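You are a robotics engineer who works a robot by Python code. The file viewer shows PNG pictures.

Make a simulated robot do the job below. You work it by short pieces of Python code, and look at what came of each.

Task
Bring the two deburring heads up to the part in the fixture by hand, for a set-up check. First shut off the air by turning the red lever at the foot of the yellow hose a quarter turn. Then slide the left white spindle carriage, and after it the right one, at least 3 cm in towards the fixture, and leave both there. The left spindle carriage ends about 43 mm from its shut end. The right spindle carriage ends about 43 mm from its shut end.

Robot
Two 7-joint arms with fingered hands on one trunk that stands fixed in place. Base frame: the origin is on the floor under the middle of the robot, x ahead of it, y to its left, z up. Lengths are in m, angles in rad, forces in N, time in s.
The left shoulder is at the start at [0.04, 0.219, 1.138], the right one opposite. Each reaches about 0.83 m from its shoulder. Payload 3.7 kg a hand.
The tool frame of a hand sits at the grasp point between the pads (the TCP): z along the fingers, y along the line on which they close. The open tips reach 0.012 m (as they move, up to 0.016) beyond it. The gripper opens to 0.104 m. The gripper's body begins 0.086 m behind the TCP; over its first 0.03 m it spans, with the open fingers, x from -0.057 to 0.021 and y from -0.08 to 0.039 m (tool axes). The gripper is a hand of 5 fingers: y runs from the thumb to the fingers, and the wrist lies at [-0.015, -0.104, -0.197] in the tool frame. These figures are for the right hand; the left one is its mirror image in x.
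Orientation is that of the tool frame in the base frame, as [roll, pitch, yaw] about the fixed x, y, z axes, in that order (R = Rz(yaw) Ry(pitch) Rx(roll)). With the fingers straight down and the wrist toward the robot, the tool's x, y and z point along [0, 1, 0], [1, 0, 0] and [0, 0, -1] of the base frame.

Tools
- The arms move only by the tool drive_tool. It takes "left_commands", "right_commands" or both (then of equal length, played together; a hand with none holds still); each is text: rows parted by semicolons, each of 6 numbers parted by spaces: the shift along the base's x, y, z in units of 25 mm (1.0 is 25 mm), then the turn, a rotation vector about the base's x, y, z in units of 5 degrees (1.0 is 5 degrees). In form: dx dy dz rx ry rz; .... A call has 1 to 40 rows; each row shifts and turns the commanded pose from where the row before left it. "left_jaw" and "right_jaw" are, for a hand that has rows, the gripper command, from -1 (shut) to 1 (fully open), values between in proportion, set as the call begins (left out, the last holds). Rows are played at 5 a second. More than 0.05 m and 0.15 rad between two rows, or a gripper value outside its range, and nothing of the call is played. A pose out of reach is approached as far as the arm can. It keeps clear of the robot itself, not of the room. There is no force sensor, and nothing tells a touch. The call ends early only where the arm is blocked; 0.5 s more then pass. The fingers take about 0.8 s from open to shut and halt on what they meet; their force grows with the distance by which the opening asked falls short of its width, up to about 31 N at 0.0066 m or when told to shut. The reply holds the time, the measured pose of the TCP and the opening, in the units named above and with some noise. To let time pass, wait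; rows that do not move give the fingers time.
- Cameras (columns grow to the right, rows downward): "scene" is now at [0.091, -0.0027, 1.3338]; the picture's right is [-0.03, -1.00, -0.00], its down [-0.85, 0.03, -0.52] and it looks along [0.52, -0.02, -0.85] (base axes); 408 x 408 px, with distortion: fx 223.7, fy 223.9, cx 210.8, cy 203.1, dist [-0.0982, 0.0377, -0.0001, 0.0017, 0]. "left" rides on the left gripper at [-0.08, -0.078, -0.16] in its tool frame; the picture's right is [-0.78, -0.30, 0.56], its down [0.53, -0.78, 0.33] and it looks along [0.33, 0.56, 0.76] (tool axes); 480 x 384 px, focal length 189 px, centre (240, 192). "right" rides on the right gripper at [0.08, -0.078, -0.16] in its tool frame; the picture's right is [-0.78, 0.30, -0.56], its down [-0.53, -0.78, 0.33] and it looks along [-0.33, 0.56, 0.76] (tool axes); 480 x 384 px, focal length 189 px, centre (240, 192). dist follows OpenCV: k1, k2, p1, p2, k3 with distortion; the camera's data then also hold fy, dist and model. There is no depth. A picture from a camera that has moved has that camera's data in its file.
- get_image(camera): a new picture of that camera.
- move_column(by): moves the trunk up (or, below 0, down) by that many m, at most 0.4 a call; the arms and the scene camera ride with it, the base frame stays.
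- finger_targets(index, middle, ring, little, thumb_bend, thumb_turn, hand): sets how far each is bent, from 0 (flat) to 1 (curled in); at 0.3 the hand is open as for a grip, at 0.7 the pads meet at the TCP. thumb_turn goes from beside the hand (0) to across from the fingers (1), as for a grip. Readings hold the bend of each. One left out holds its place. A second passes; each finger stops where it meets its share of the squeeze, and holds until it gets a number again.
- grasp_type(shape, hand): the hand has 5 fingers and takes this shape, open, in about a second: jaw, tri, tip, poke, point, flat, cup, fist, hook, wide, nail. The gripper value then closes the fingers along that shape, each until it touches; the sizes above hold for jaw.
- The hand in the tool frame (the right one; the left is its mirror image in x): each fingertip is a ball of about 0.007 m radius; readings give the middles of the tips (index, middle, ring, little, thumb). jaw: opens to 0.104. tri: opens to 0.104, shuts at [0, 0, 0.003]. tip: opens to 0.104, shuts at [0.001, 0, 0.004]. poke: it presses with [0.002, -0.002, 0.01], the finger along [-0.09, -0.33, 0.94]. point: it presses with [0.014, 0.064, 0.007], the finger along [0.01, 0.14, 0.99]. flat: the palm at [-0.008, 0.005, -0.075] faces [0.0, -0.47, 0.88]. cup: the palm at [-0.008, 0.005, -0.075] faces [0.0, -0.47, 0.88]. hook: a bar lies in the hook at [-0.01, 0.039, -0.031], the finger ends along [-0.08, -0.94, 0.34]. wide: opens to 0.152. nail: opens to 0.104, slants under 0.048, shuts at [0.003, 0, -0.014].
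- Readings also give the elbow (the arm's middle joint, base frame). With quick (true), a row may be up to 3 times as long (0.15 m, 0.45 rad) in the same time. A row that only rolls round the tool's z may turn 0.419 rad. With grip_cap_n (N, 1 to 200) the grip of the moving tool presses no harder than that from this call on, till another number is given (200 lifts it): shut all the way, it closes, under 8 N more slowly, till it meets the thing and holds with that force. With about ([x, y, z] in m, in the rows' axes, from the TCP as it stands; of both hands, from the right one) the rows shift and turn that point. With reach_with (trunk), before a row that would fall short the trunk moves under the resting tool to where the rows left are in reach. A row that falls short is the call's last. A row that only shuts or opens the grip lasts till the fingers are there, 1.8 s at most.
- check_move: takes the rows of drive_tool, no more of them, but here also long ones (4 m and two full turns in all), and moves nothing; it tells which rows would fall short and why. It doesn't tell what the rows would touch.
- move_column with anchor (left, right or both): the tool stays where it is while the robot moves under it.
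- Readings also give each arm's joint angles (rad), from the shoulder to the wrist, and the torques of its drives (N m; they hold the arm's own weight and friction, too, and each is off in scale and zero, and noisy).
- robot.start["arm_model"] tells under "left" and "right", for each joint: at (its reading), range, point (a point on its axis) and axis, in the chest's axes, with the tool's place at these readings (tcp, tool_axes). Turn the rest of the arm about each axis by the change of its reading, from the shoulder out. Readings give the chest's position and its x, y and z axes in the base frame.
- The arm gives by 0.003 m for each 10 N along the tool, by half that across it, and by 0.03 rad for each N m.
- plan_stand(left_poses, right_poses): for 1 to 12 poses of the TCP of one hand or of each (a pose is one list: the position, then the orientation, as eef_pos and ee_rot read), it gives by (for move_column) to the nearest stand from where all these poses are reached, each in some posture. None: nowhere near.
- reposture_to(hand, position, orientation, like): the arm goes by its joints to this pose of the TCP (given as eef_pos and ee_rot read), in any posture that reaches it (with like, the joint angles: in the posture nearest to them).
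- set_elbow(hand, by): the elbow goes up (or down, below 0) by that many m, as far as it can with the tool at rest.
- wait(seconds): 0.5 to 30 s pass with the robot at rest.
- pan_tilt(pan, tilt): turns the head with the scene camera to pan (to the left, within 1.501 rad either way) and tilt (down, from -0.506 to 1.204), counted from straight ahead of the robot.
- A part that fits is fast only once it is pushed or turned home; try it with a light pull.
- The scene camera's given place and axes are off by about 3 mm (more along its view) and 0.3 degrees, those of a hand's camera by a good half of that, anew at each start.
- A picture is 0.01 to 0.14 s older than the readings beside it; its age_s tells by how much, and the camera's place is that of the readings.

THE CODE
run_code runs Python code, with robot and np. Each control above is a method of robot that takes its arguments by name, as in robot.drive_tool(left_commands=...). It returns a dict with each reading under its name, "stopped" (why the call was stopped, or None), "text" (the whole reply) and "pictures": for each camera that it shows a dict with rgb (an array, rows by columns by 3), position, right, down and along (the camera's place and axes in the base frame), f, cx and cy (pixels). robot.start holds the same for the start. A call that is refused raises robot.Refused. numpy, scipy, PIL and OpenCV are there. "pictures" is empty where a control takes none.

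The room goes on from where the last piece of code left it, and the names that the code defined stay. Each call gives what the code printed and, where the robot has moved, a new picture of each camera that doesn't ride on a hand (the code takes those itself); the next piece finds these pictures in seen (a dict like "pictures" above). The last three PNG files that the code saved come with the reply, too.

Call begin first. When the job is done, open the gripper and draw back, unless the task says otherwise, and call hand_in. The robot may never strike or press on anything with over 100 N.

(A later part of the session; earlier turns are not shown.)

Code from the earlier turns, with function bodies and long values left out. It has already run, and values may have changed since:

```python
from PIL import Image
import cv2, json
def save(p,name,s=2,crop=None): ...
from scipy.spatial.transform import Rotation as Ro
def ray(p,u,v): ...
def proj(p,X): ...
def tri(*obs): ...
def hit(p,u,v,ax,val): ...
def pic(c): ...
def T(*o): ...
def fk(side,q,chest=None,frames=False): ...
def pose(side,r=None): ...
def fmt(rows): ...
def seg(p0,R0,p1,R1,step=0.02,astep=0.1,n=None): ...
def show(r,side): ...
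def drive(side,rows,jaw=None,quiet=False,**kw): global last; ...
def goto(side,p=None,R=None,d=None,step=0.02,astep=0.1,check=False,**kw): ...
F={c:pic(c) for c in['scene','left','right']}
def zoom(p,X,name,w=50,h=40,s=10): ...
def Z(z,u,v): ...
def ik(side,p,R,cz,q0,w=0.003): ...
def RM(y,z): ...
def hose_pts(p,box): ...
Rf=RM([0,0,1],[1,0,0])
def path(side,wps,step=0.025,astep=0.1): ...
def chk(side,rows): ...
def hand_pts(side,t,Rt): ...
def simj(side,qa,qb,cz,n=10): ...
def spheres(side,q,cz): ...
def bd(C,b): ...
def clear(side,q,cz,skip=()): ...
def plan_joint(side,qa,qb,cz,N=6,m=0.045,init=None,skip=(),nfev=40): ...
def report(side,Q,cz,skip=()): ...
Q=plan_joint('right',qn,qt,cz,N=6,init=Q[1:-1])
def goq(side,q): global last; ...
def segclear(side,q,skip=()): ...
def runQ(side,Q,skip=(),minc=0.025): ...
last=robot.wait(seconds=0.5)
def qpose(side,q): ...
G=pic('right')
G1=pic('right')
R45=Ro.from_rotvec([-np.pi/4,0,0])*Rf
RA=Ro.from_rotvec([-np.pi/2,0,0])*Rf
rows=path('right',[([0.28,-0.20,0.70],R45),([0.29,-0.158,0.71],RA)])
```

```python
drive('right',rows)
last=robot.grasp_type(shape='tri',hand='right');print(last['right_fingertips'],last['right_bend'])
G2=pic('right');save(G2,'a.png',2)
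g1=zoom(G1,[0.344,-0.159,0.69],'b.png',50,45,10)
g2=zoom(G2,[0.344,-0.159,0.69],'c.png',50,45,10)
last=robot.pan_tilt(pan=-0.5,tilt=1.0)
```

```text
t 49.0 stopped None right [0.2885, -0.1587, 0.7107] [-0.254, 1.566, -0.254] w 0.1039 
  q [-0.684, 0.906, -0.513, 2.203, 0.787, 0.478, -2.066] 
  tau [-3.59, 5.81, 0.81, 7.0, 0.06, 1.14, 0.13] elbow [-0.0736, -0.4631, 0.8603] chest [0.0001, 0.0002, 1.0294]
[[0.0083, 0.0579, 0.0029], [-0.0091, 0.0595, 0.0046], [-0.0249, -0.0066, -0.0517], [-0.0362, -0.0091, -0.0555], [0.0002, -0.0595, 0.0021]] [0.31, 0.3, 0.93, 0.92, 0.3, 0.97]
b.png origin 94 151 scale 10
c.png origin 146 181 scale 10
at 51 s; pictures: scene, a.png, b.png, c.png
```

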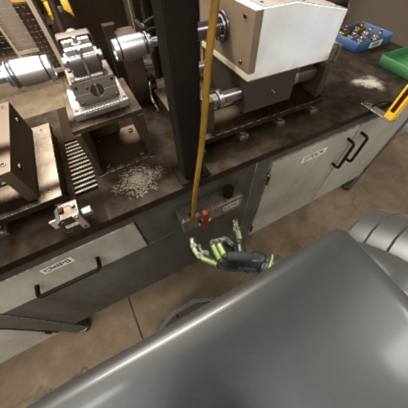

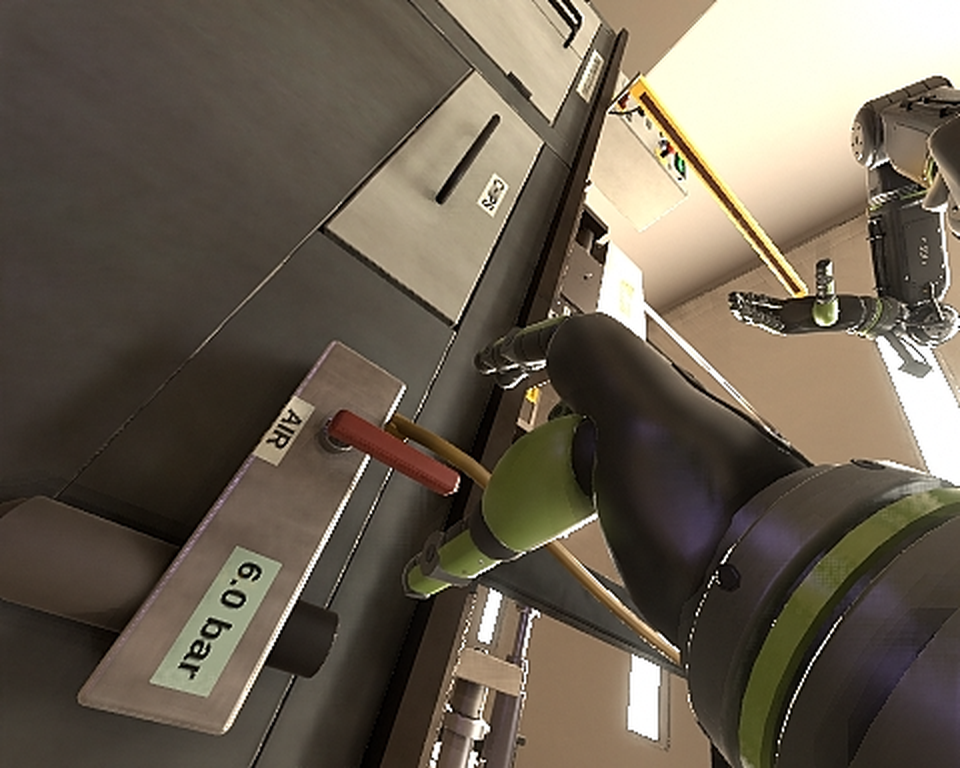

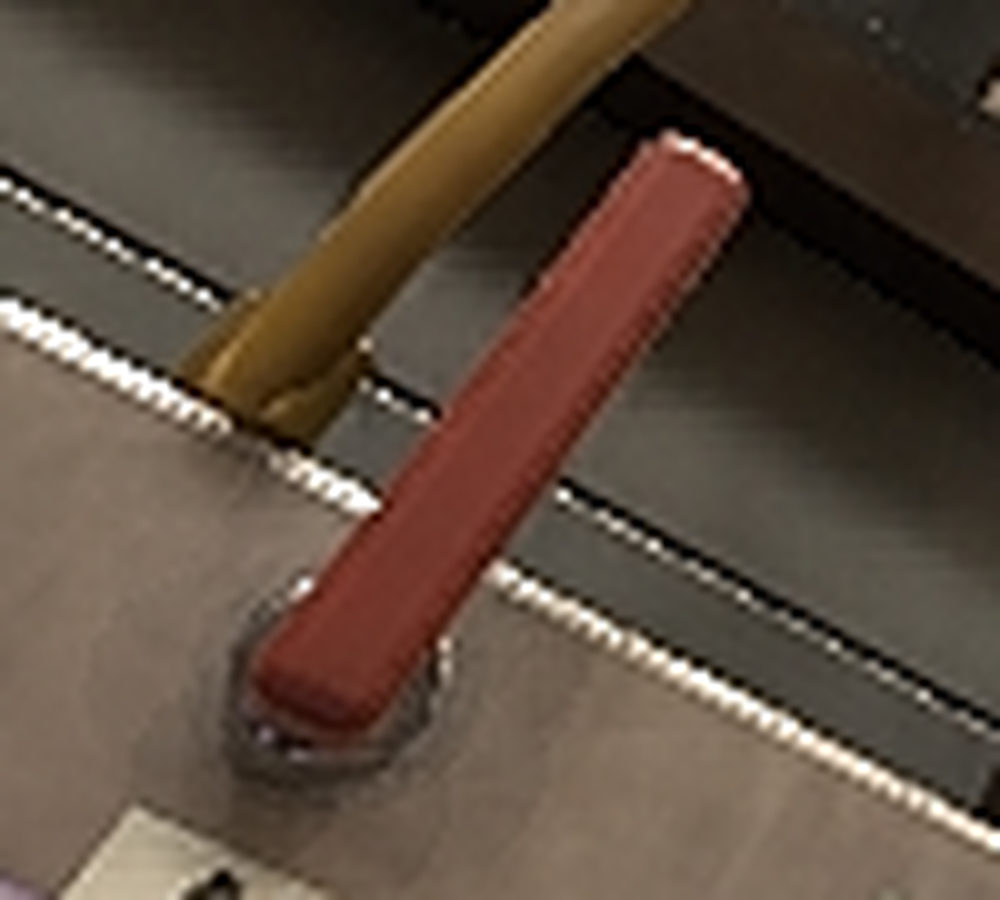

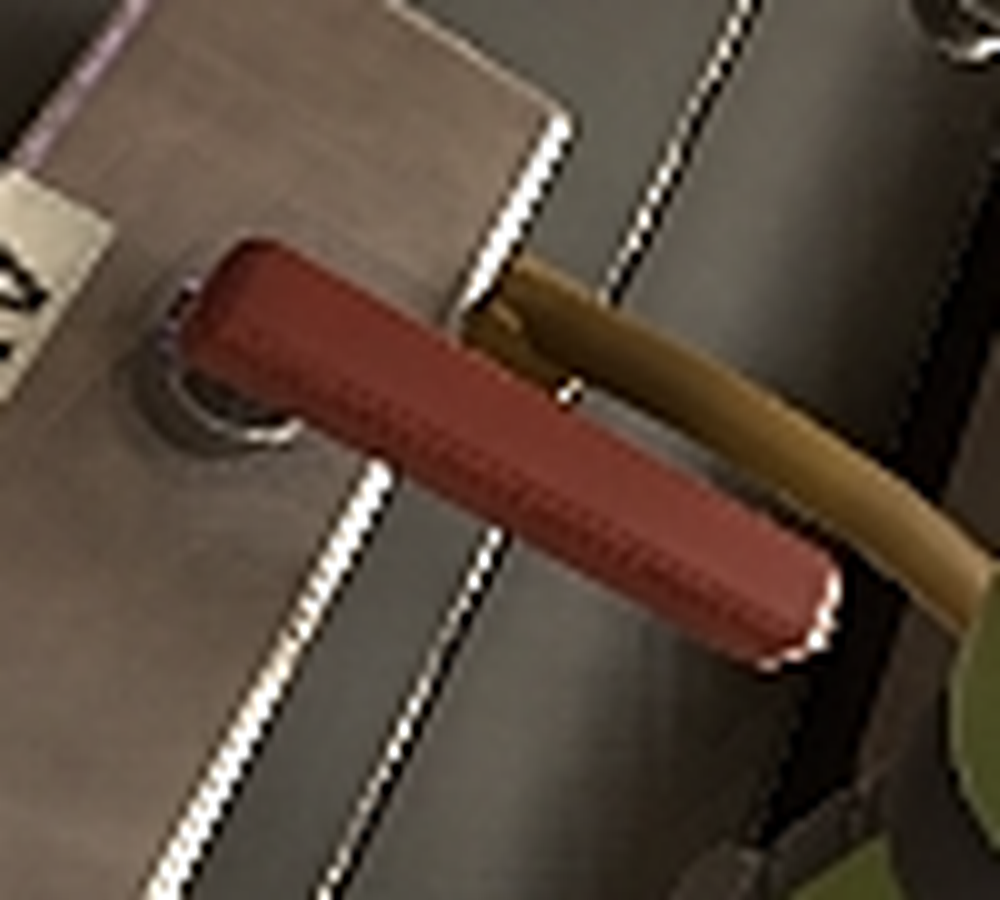

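```python
def o2(p,u,v,s=2): return (p,(u+.5)/s-.5,(v+.5)/s-.5)
print('top front',tri(Z(g1,703,158),Z(g2,826,605),o2(G,153,243)))
print('bot front',tri(Z(g1,315,690),Z(g2,243,295),o2(G,17,344)))
print('hub',tri(Z(g1,335,682),Z(g2,237,358)))
print('label tl',tri(o2(G1,363,482),o2(G2,281,561),o2(G,199,408)),'bl',tri(o2(G1,348,516),o2(G2,236,546),o2(G,171,441)),'br',tri(o2(G1,419,548),o2(G2,150,684),o2(G,263,484)))
def overlay(p,X,segs,w=50,h=45,s=5):
    u,v=proj(p,X);u0=int(round(u))-w;v0=int(round(v))-h
    im=np.array(Image.fromarray(p['rgb']).crop((u0,v0,u0+2*w,v0+2*h)).resize((2*w*s,2*h*s),Image.LANCZOS))
    for sg in segs:
        pts=np.array([(proj(p,x)-[u0,v0]+.5)*s-.5 for x in sg]).round().astype(np.int32)
        cv2.polylines(im,[pts],False,(0,255,255),1,cv2.LINE_AA)
    return im
def boxsegs(lo,hi,f=lambda x:x):
    out=[];c=[lo,hi]
    for a in range(3):
        for i in(0,1):
            for j in(0,1):
                p=np.zeros(3);b,d=[k for k in range(3) if k!=a];p[b]=c[i][b];p[d]=c[j][d]
                p1=p.copy();p[a]=lo[a];p1[a]=hi[a];out.append([f(p),f(p1)])
    return out
def circ(c,r): return [np.array(c)+r*np.array([0,np.cos(a),np.sin(a)]) for a in np.linspace(0,2*np.pi,30)]
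def grid(ims,name,n=2):
    Image.fromarray(np.vstack([np.hstack(ims[i:i+n]) for i in range(0,len(ims),n)])).save(name)
sg=boxsegs([0.333,-0.166,0.649],[0.348,-0.152,0.734])+[circ([0.366,-0.159,0.657],0.011)]
grid([overlay(p,[0.344,-0.159,0.69],sg) for p in(G,G1,G2,F['right'])],'a.png')
```

```text
top front (array([ 0.345, -0.156,  0.739]), [0.0008, 0.0021, 0.0017])
bot front (array([ 0.345, -0.157,  0.655]), [0.0013, 0.0012, 0.0009])
hub (array([ 0.359, -0.158,  0.66 ]), [0.0014, 0.0014])
label tl (array([ 0.372, -0.23 ,  0.671]), [0.0003, 0.0021, 0.0021]) bl (array([ 0.37 , -0.231,  0.646]), [0.0004, 0.0018, 0.0018]) br (array([ 0.371, -0.288,  0.647]), [0.0008, 0.0016, 0.001])
at 51 s; pictures: a.png
```

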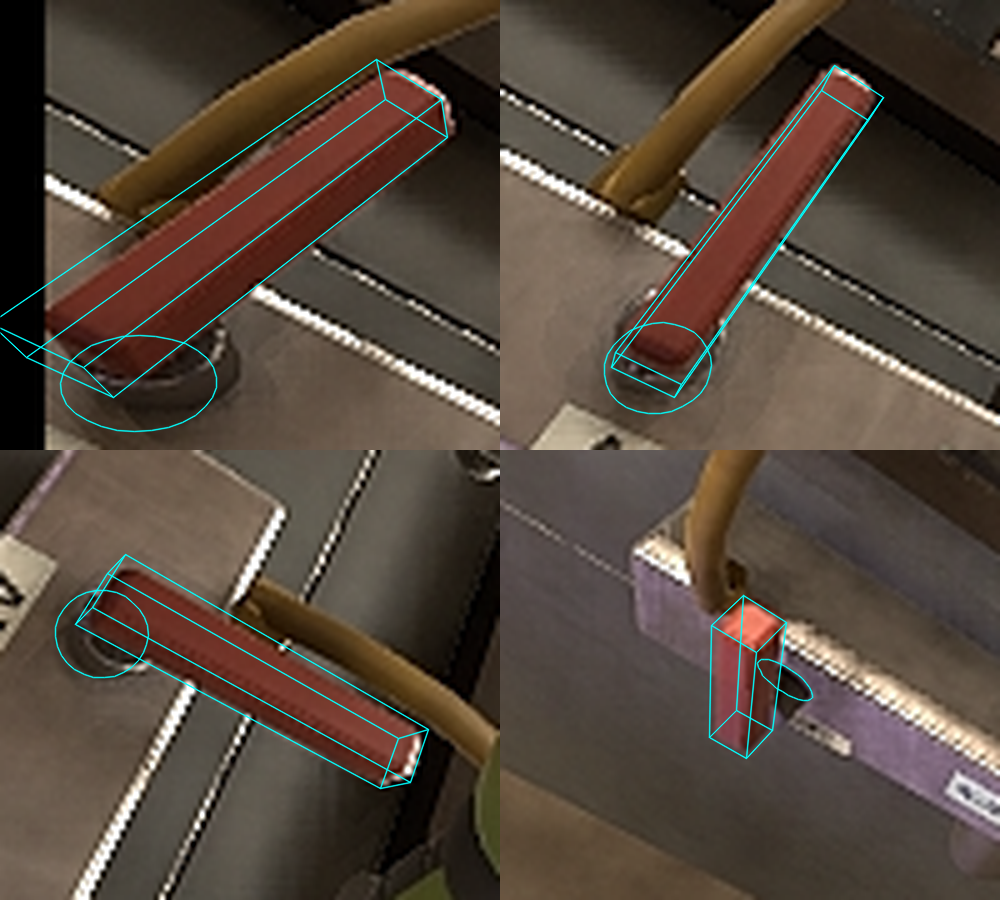

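```python
goto('right',[0.30,-0.158,0.712],RA,jaw=-0.25,step=0.005)
last=robot.wait(seconds=0.6);print(last['right_fingertips'],last['right_width'])
goto('right',[0.325,-0.158,0.712],RA,step=0.005)
def tips(side):
    p,R=pose(side);return p+R.apply(np.array(last[side+'_fingertips']))
print(tips('right'))
G3=pic('right');S3=pic('scene')
g3=zoom(G3,[0.344,-0.159,0.70],'a.png',60,50,8)
s3=zoom(S3,[0.344,-0.159,0.70],'b.png',40,35,12)
```

```text
t 52.2 stopped None right [0.3003, -0.1568, 0.7108] [-2.928, 1.564, -2.929] w 0.0449 
  q [-0.656, 0.888, -0.499, 2.206, 0.806, 0.428, -2.063] 
  tau [-3.3, 5.7, 0.86, 7.26, 0.06, 0.96, 0.12] elbow [-0.075, -0.4596, 0.8521] chest [0.0002, 0.0002, 1.0294]
[[0.01, 0.0256, 0.0028], [-0.0092, 0.026, 0.0024], [-0.0257, -0.008, -0.0551], [-0.0363, -0.0078, -0.0625], [0.0002, -0.0257, 0.0024]] 0.0401
t 54.3 stopped None right [0.3242, -0.1582, 0.7109] [1.653, 1.564, 1.653] w 0.0404 
  q [-0.569, 0.873, -0.503, 2.175, 0.815, 0.386, -2.019] 
  tau [-2.06, 6.53, 1.84, 7.14, 0.14, 1.01, 0.12] elbow [-0.0603, -0.457, 0.8409] chest [0.0003, 0.0002, 1.0294]
[[ 0.327 -0.133  0.702]
 [ 0.328 -0.131  0.72 ]
 [ 0.269 -0.166  0.737]
 [ 0.263 -0.168  0.746]
 [ 0.327 -0.185  0.712]]
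a.png origin 157 176 scale 8
b.png origin 165 183 scale 12
at 54 s; pictures: scene, a.png, b.png
```

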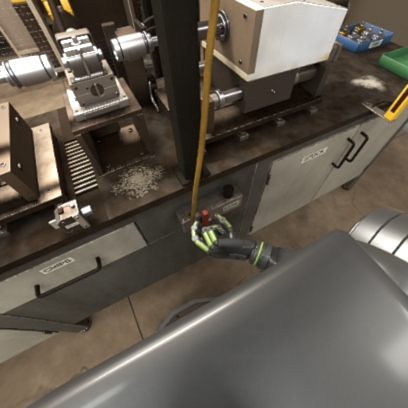

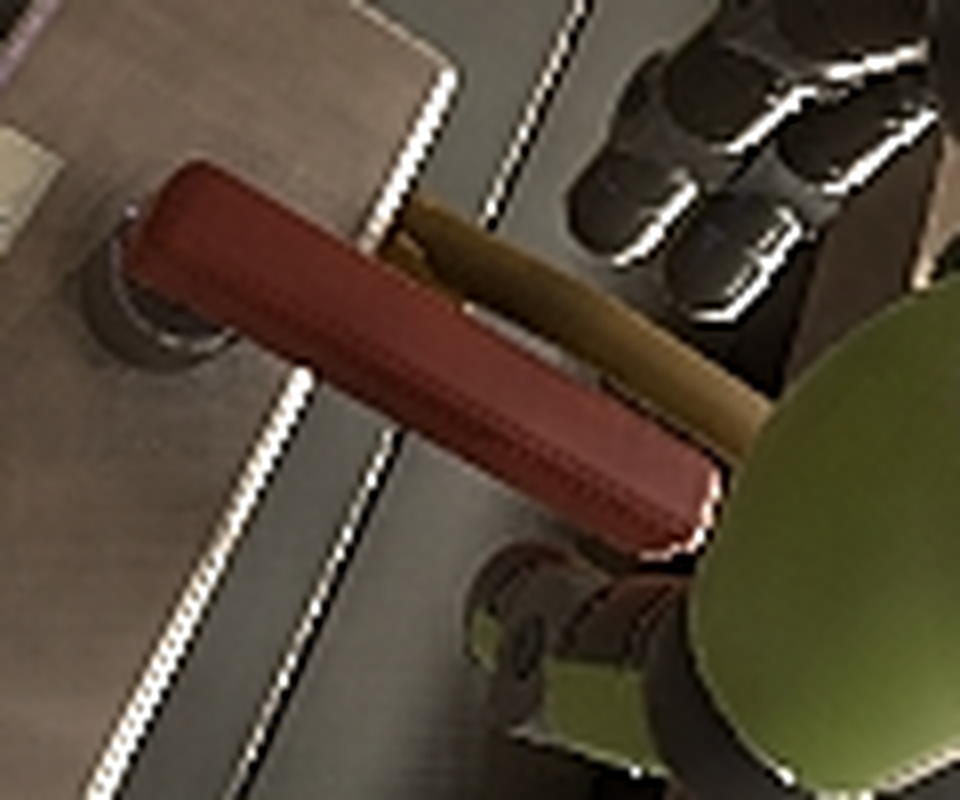

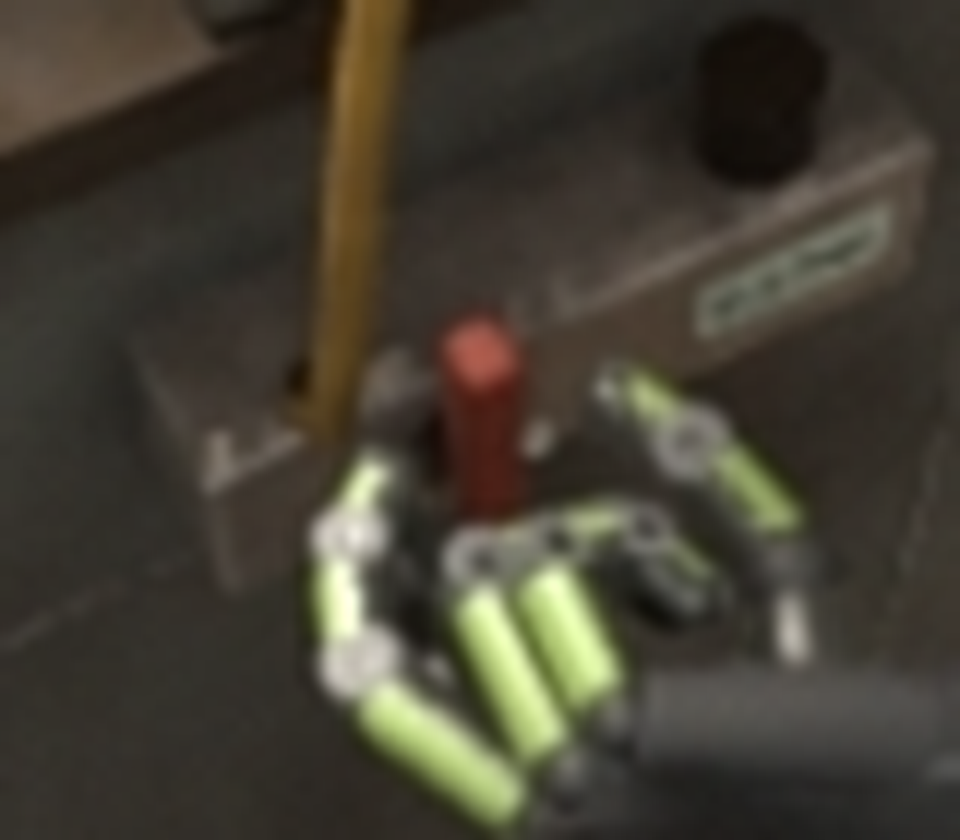

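```python
goto('right',[0.3415,-0.158,0.713],RA,step=0.004)
last=robot.drive_tool(right_commands="0 0 0 0 0 0",right_jaw=-1,grip_cap_n=15);show(last,'right')
print(tips('right'),last['right_bend'])
G3=pic('right');S3=pic('scene')
g3=zoom(G3,[0.344,-0.159,0.70],'a.png',60,50,8)
s3=zoom(S3,[0.344,-0.159,0.70],'b.png',40,35,12)
```

```text
t 55.5 stopped None right [0.3398, -0.1576, 0.7129] [-2.349, 1.565, -2.347] w 0.0408 
  q [-0.515, 0.874, -0.508, 2.171, 0.873, 0.346, -2.046] 
  tau [-0.26, 6.26, 2.26, 5.97, 0.39, 1.24, 0.15] elbow [-0.0492, -0.4548, 0.8357] chest [0.0001, 0.0003, 1.0295]
t 57.8 stopped None right [0.3405, -0.1574, 0.7146] [1.25, 1.569, 1.255] w 0.0119 
  q [-0.508, 0.878, -0.515, 2.169, 0.869, 0.353, -2.039] 
  tau [0.19, 6.52, 3.02, 5.56, 0.17, 0.95, 0.01] elbow [-0.0477, -0.456, 0.8396] chest [-0.0021, -0.0002, 1.029]
[[ 0.345 -0.15   0.704]
 [ 0.342 -0.146  0.724]
 [ 0.279 -0.164  0.739]
 [ 0.273 -0.166  0.75 ]
 [ 0.342 -0.172  0.713]] [0.66, 0.7, 0.99, 1.0, 0.63, 1.0]
a.png origin 161 173 scale 8
b.png origin 165 183 scale 12
at 58 s; pictures: scene, a.png, b.png
```

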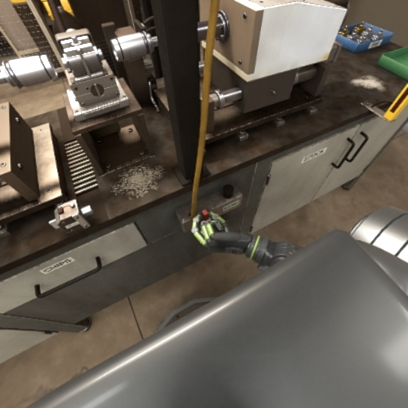

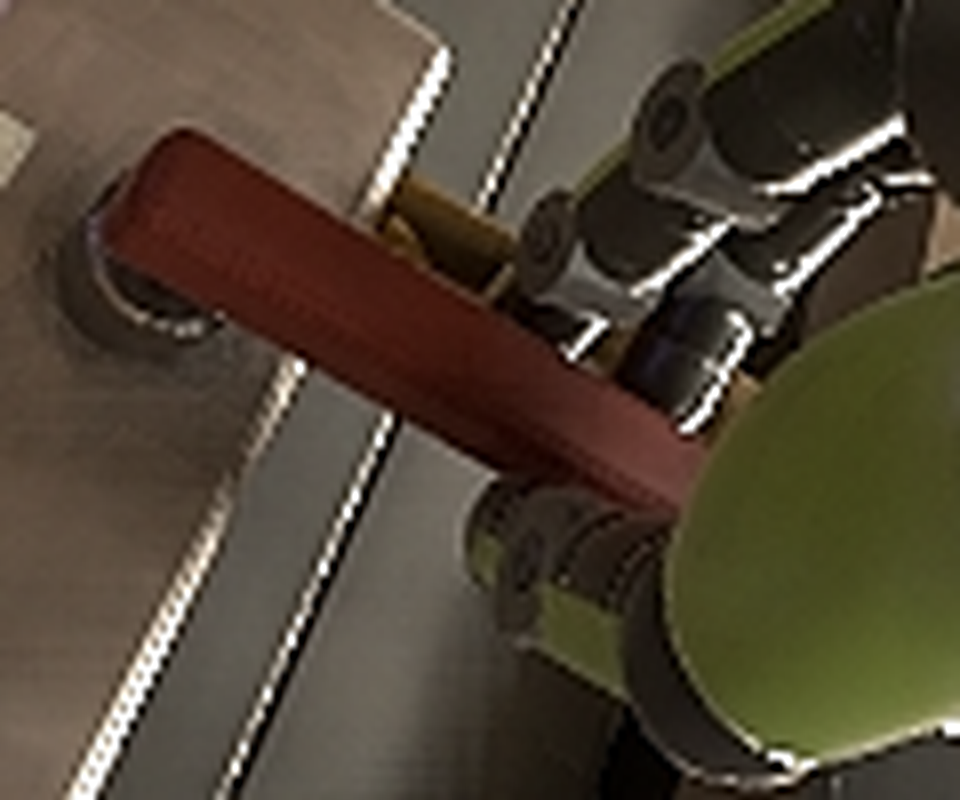

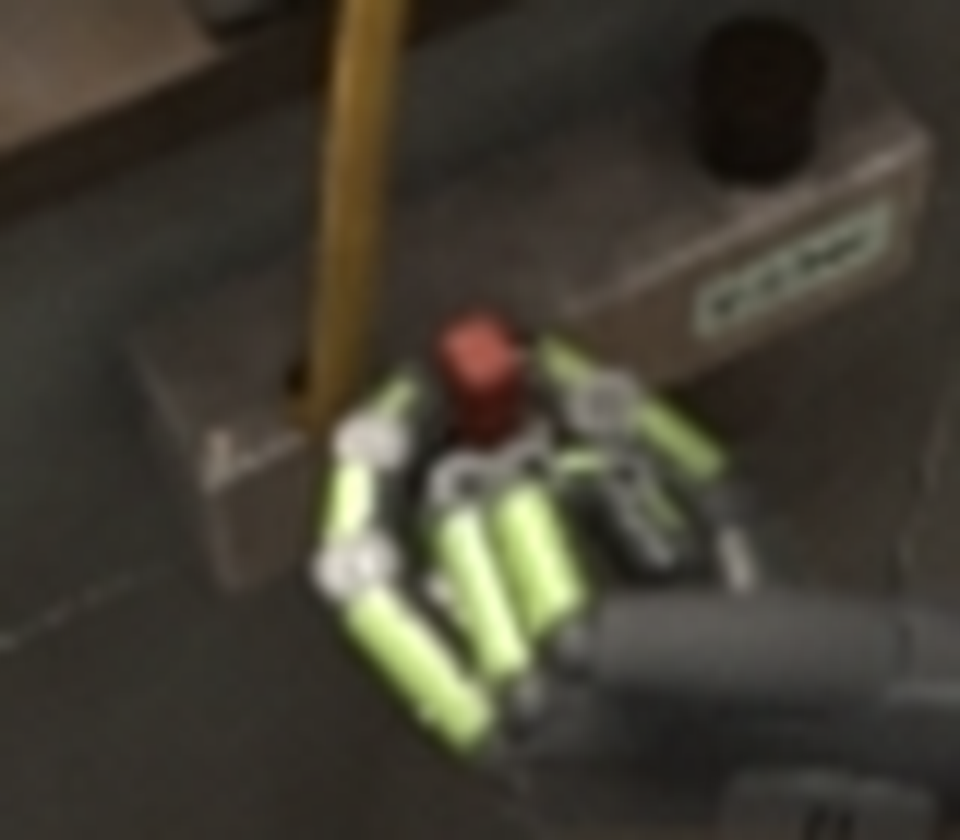

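```python
hub=np.array([0.344,-0.159,0.659])
pg,Rg=np.array([0.341,-0.158,0.7135]),RA
def arcpose(a):
    Rx=Ro.from_rotvec([np.radians(a),0,0]);return hub+Rx.apply(pg-hub),Rx*Rg
def arc(a0,a1,da=2.5):
    n=int(np.ceil(abs(a1-a0)/da));A=np.linspace(a0,a1,n+1);rows=[]
    for i in range(n): rows+=seg(*arcpose(A[i]),*arcpose(A[i+1]),n=1)
    return rows
def leverview(a,name='a.png'):
    f=lambda x:hub+Ro.from_rotvec([np.radians(a),0,0]).apply(x-hub)
    sg=boxsegs([0.338,-0.165,0.652],[0.351,-0.151,0.737],f)
    g=pic('right');s=pic('scene')
    grid([overlay(g,[0.344,-0.18,0.68],sg,75,60,4),overlay(s,[0.344,-0.18,0.68],sg,25,20,12)],name)
    return g,s
def ang():
    p,R=pose('right');return np.degrees((R*Rg.inv()).as_rotvec())
drive('right',arc(0,10,2));print(arcpose(10)[0],ang(),tips('right'))
g,s=leverview(10)
```

```text
t 59.3 stopped None right [0.3394, -0.1656, 0.7136] [1.585, 1.398, 1.596] w 0.0096 
  q [-0.438, 0.941, -0.623, 2.094, 0.815, 0.559, -1.82] 
  tau [0.6, 7.16, 3.96, 4.76, 0.51, 1.7, -0.02] elbow [-0.0273, -0.4717, 0.8447] chest [-0.0016, 0.0016, 1.0289]
[ 0.341 -0.167  0.713] [9.899 0.195 0.629] [[ 0.345 -0.154  0.706]
 [ 0.341 -0.155  0.724]
 [ 0.275 -0.176  0.738]
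 [ 0.269 -0.178  0.749]
 [ 0.342 -0.179  0.711]]
at 59 s; pictures: scene, a.png
```

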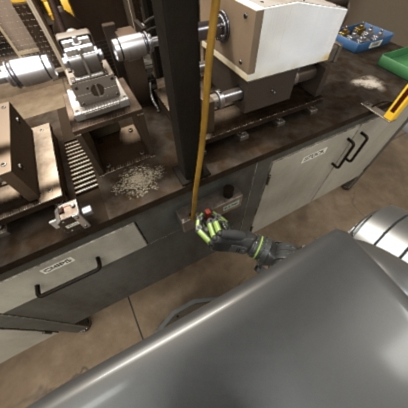

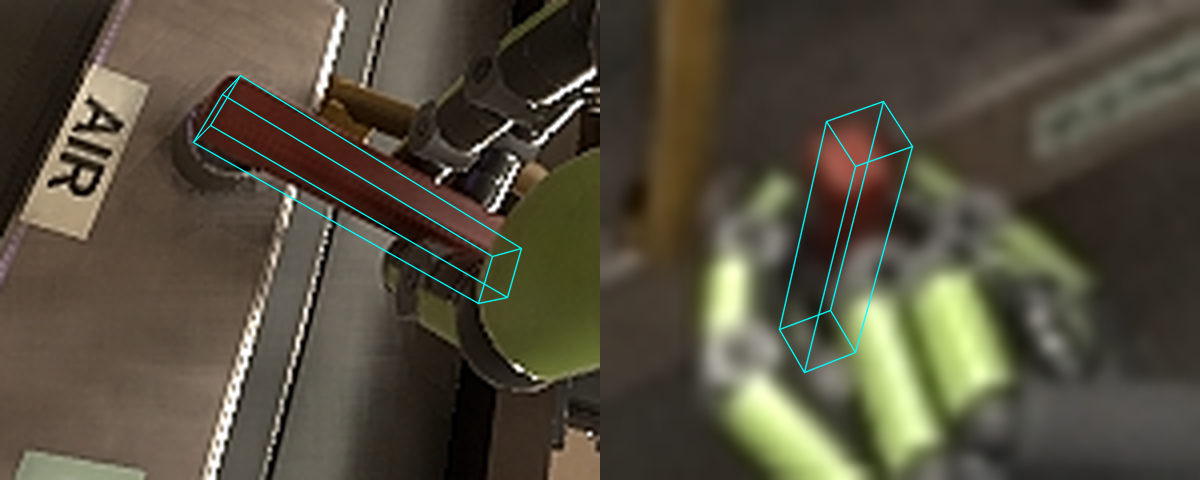

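```python
drive('right',arc(10,45,2.5));print(arcpose(45)[0],ang(),tips('right'))
g,s=leverview(45)
```

```text
t 62.4 stopped None right [0.3394, -0.1958, 0.7009] [1.557, 0.785, 1.567] w 0.0103 
  q [-0.311, 0.852, -0.777, 1.789, 0.716, 1.1, -1.216] 
  tau [0.69, 8.04, 3.11, 3.17, 1.32, 0.48, -0.04] elbow [-0.014, -0.4466, 0.8188] chest [-0.0025, 0.0015, 1.0292]
[ 0.341 -0.197  0.698] [45.021 -0.396  0.543] [[ 0.345 -0.183  0.701]
 [ 0.34  -0.193  0.715]
 [ 0.275 -0.218  0.714]
 [ 0.268 -0.226  0.722]
 [ 0.342 -0.205  0.691]]
at 62 s; pictures: scene, a.png
```

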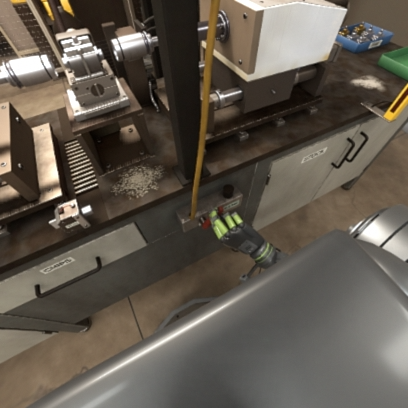

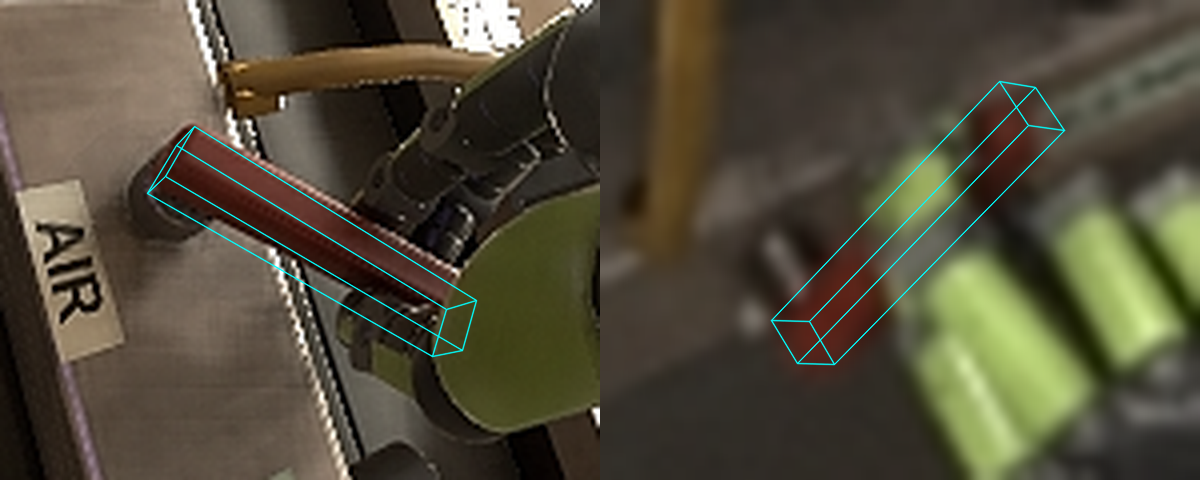

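```python
drive('right',arc(45,90,2.5));print(arcpose(90)[0],ang(),tips('right'))
g,s=leverview(90);save(g,'b.png',2)
```

```text
t 66.4 stopped None right [0.3411, -0.2121, 0.6632] [1.562, 0.001, 1.571] w 0.0122 
  q [-0.218, 0.576, -0.841, 1.447, 0.859, 1.529, -0.585] 
  tau [-0.07, 4.98, 1.52, 3.28, 0.93, -0.15, -0.11] elbow [-0.0042, -0.3821, 0.7603] chest [-0.0015, 0.0017, 1.0275]
[ 0.341 -0.213  0.66 ] [89.942 -0.386  0.405] [[ 0.346 -0.206  0.672]
 [ 0.341 -0.221  0.674]
 [ 0.277 -0.237  0.657]
 [ 0.27  -0.248  0.657]
 [ 0.343 -0.212  0.65 ]]
at 66 s; pictures: scene, a.png, b.png
```

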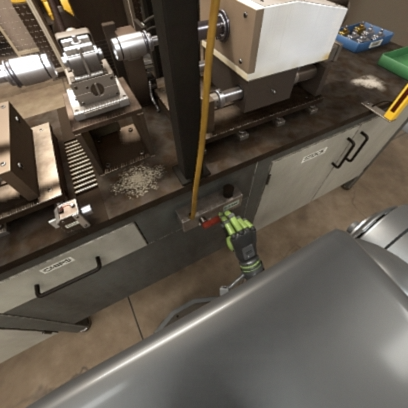

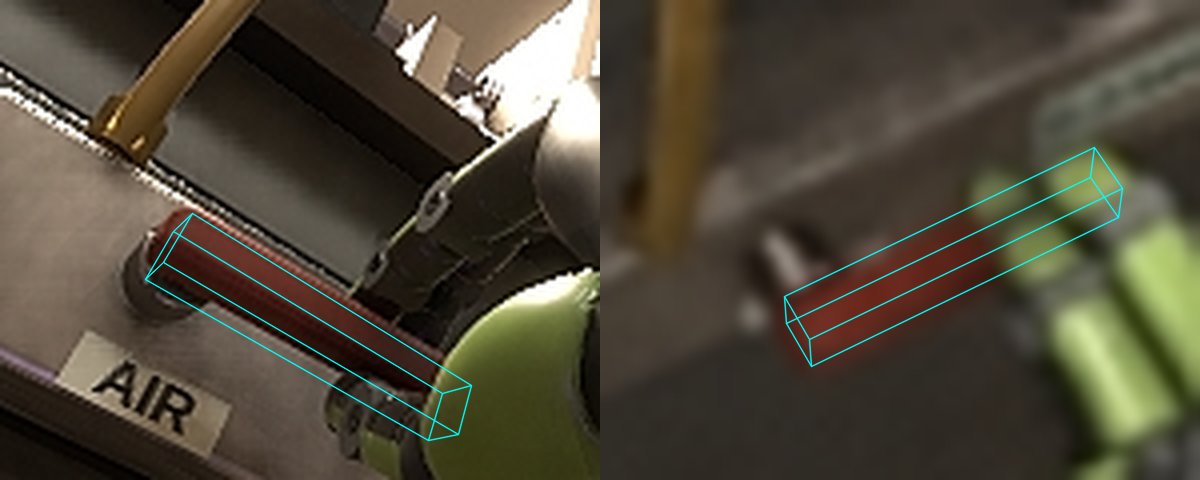

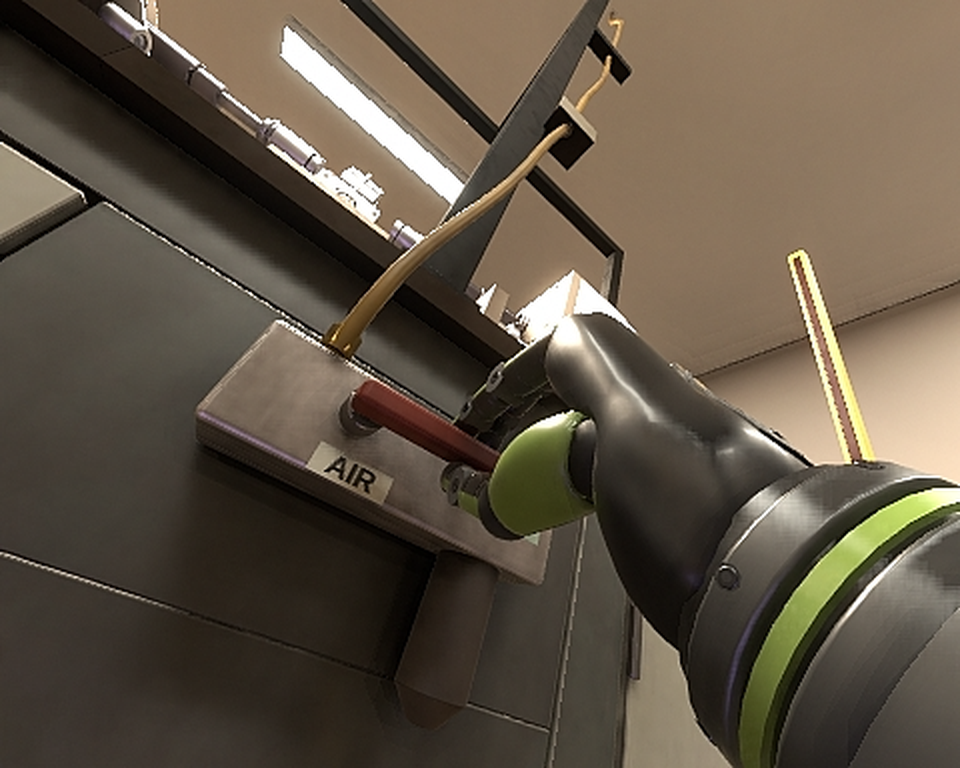

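```python
drive('right',arc(90,95,1.25));print(arcpose(95)[0],ang(),tips('right'))
g,s=leverview(90,'c.png')
last=robot.drive_tool(right_commands="0 0 0 0 0 0",right_jaw=-0.25);last=robot.wait(seconds=0.5);show(last,'right')
goto('right',d=[-0.04,0,0],step=0.008)
goto('right',[0.2663,-0.2496,0.6789],Rf,step=0.012)
g,s=leverview(90);save(g,'b.png',2);G5=g
```

```text
t 67.7 stopped None right [0.342, -0.2145, 0.6601] [1.553, -0.088, 1.575] w 0.0114 
  q [-0.199, 0.55, -0.859, 1.415, 0.899, 1.574, -0.52] 
  tau [-2.5, 3.89, -0.9, 2.04, 0.51, -1.39, -0.09] elbow [0.0001, -0.3737, 0.7541] chest [-0.0023, 0.0009, 1.0277]
[ 0.341 -0.213  0.655] [95.041 -0.646  0.957] [[ 0.347 -0.202  0.672]
 [ 0.342 -0.225  0.673]
 [ 0.278 -0.239  0.651]
 [ 0.271 -0.25   0.65 ]
 [ 0.344 -0.211  0.646]]
t 69.7 stopped None right [0.344, -0.2144, 0.6568] [1.566, -0.08, 1.571] w 0.0382 
  q [-0.199, 0.546, -0.86, 1.408, 0.899, 1.566, -0.524] 
  tau [-0.73, 3.81, 0.78, 5.09, -0.33, 0.79, 0.09] elbow [-0.002, -0.3683, 0.7529] chest [0.0001, 0.0005, 1.0283]
t 71.0 stopped None right [0.3024, -0.2143, 0.6558] [1.567, -0.082, 1.57] w 0.0382 
  q [-0.286, 0.564, -0.867, 1.443, 0.862, 1.627, -0.541] 
  tau [-2.29, 4.93, 0.29, 5.1, -0.4, 0.84, 0.06] elbow [-0.0253, -0.3775, 0.7591] chest [-0.0002, 0.0005, 1.0283]
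t 72.4 stopped None right [0.2675, -0.2485, 0.678] [1.572, -0.003, 1.573] w 0.0382 
  q [-0.415, 0.714, -0.831, 1.58, 0.846, 1.656, -0.597] 
  tau [-2.78, 5.53, -0.21, 4.7, -0.31, 0.8, 0.03] elbow [-0.0502, -0.4132, 0.7928] chest [-0.0003, 0.0001, 1.0283]
at 72 s; pictures: scene, c.png, a.png, b.png
```

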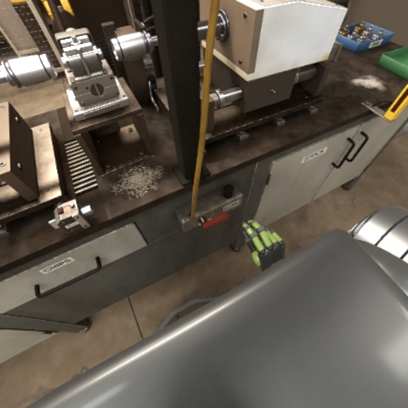

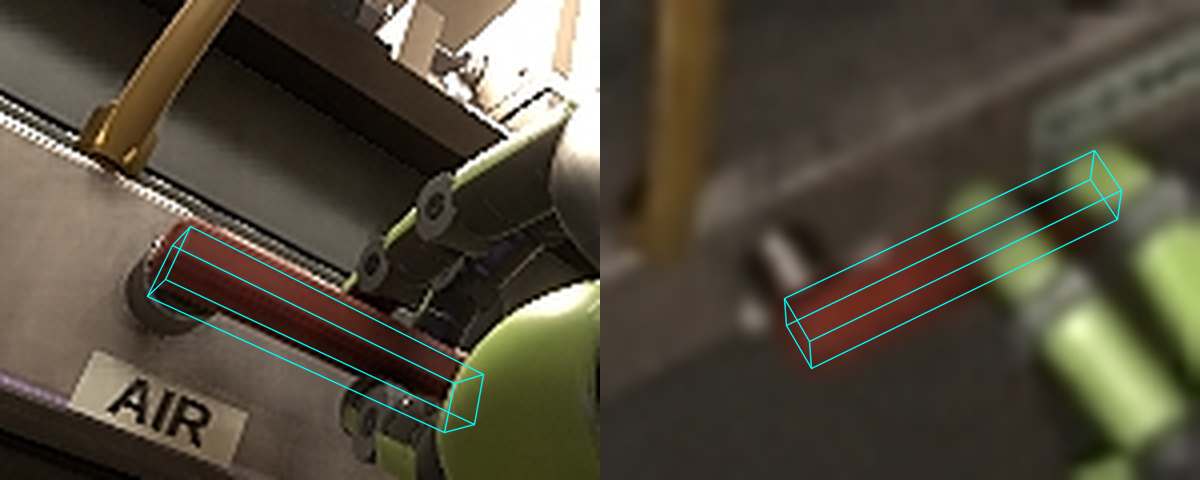

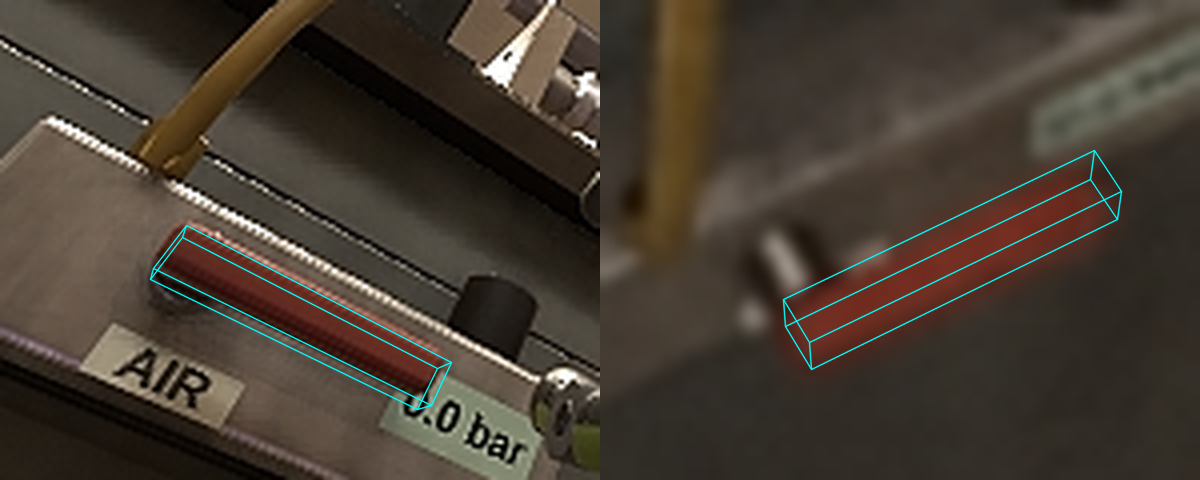

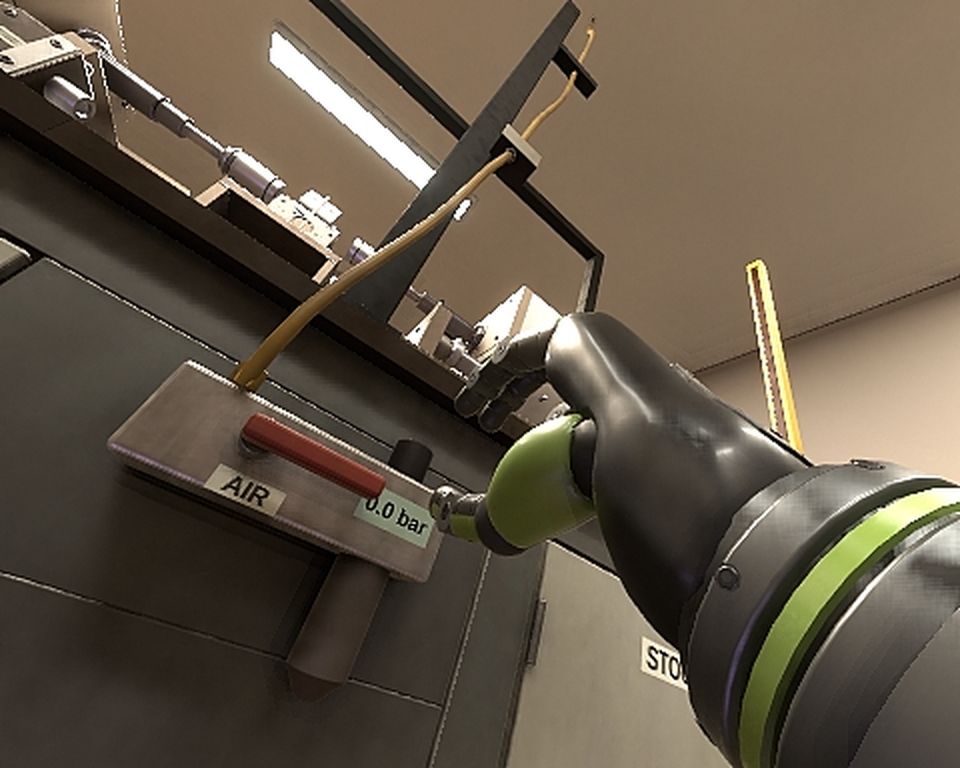

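```python
goto('right',[0.25,-0.36,0.68],Rf,step=0.02)
last=robot.move_column(by=0.15);show(last,'left')
last=robot.pan_tilt(pan=0.7,tilt=0.55)
SL0=pic('scene');save(SL0,'a.png',2.5)
last=robot.pan_tilt(pan=-0.75,tilt=0.55)
SR0=pic('scene');save(SR0,'b.png',2.5)
LL0=pic('left');save(LL0,'c.png',2)
```

```text
t 74.1 stopped None right [0.2514, -0.3601, 0.6818] [1.573, 0.003, 1.57] w 0.0382 
  q [-0.494, 0.906, -0.75, 1.477, 0.981, 1.803, -0.367] 
  tau [-3.07, 8.7, 1.24, 3.72, -0.02, 0.88, 0.09] elbow [-0.0457, -0.4611, 0.8398] chest [-0.0019, -0.0001, 1.0277]
t 76.4 stopped None left [0.265, 0.3434, 1.2578] [-3.14, 0.0, 1.572] w 0.1036 
  q [2.412, 1.417, -1.227, 2.119, -1.241, 2.007, -2.36] 
  tau [5.37, -12.56, 4.55, -2.5, -0.36, -0.51, 0.0] elbow [0.0804, 0.53, 1.2341] chest [-0.0016, -0.0002, 1.1772]
at 80 s; pictures: scene, a.png, b.png, c.png
```

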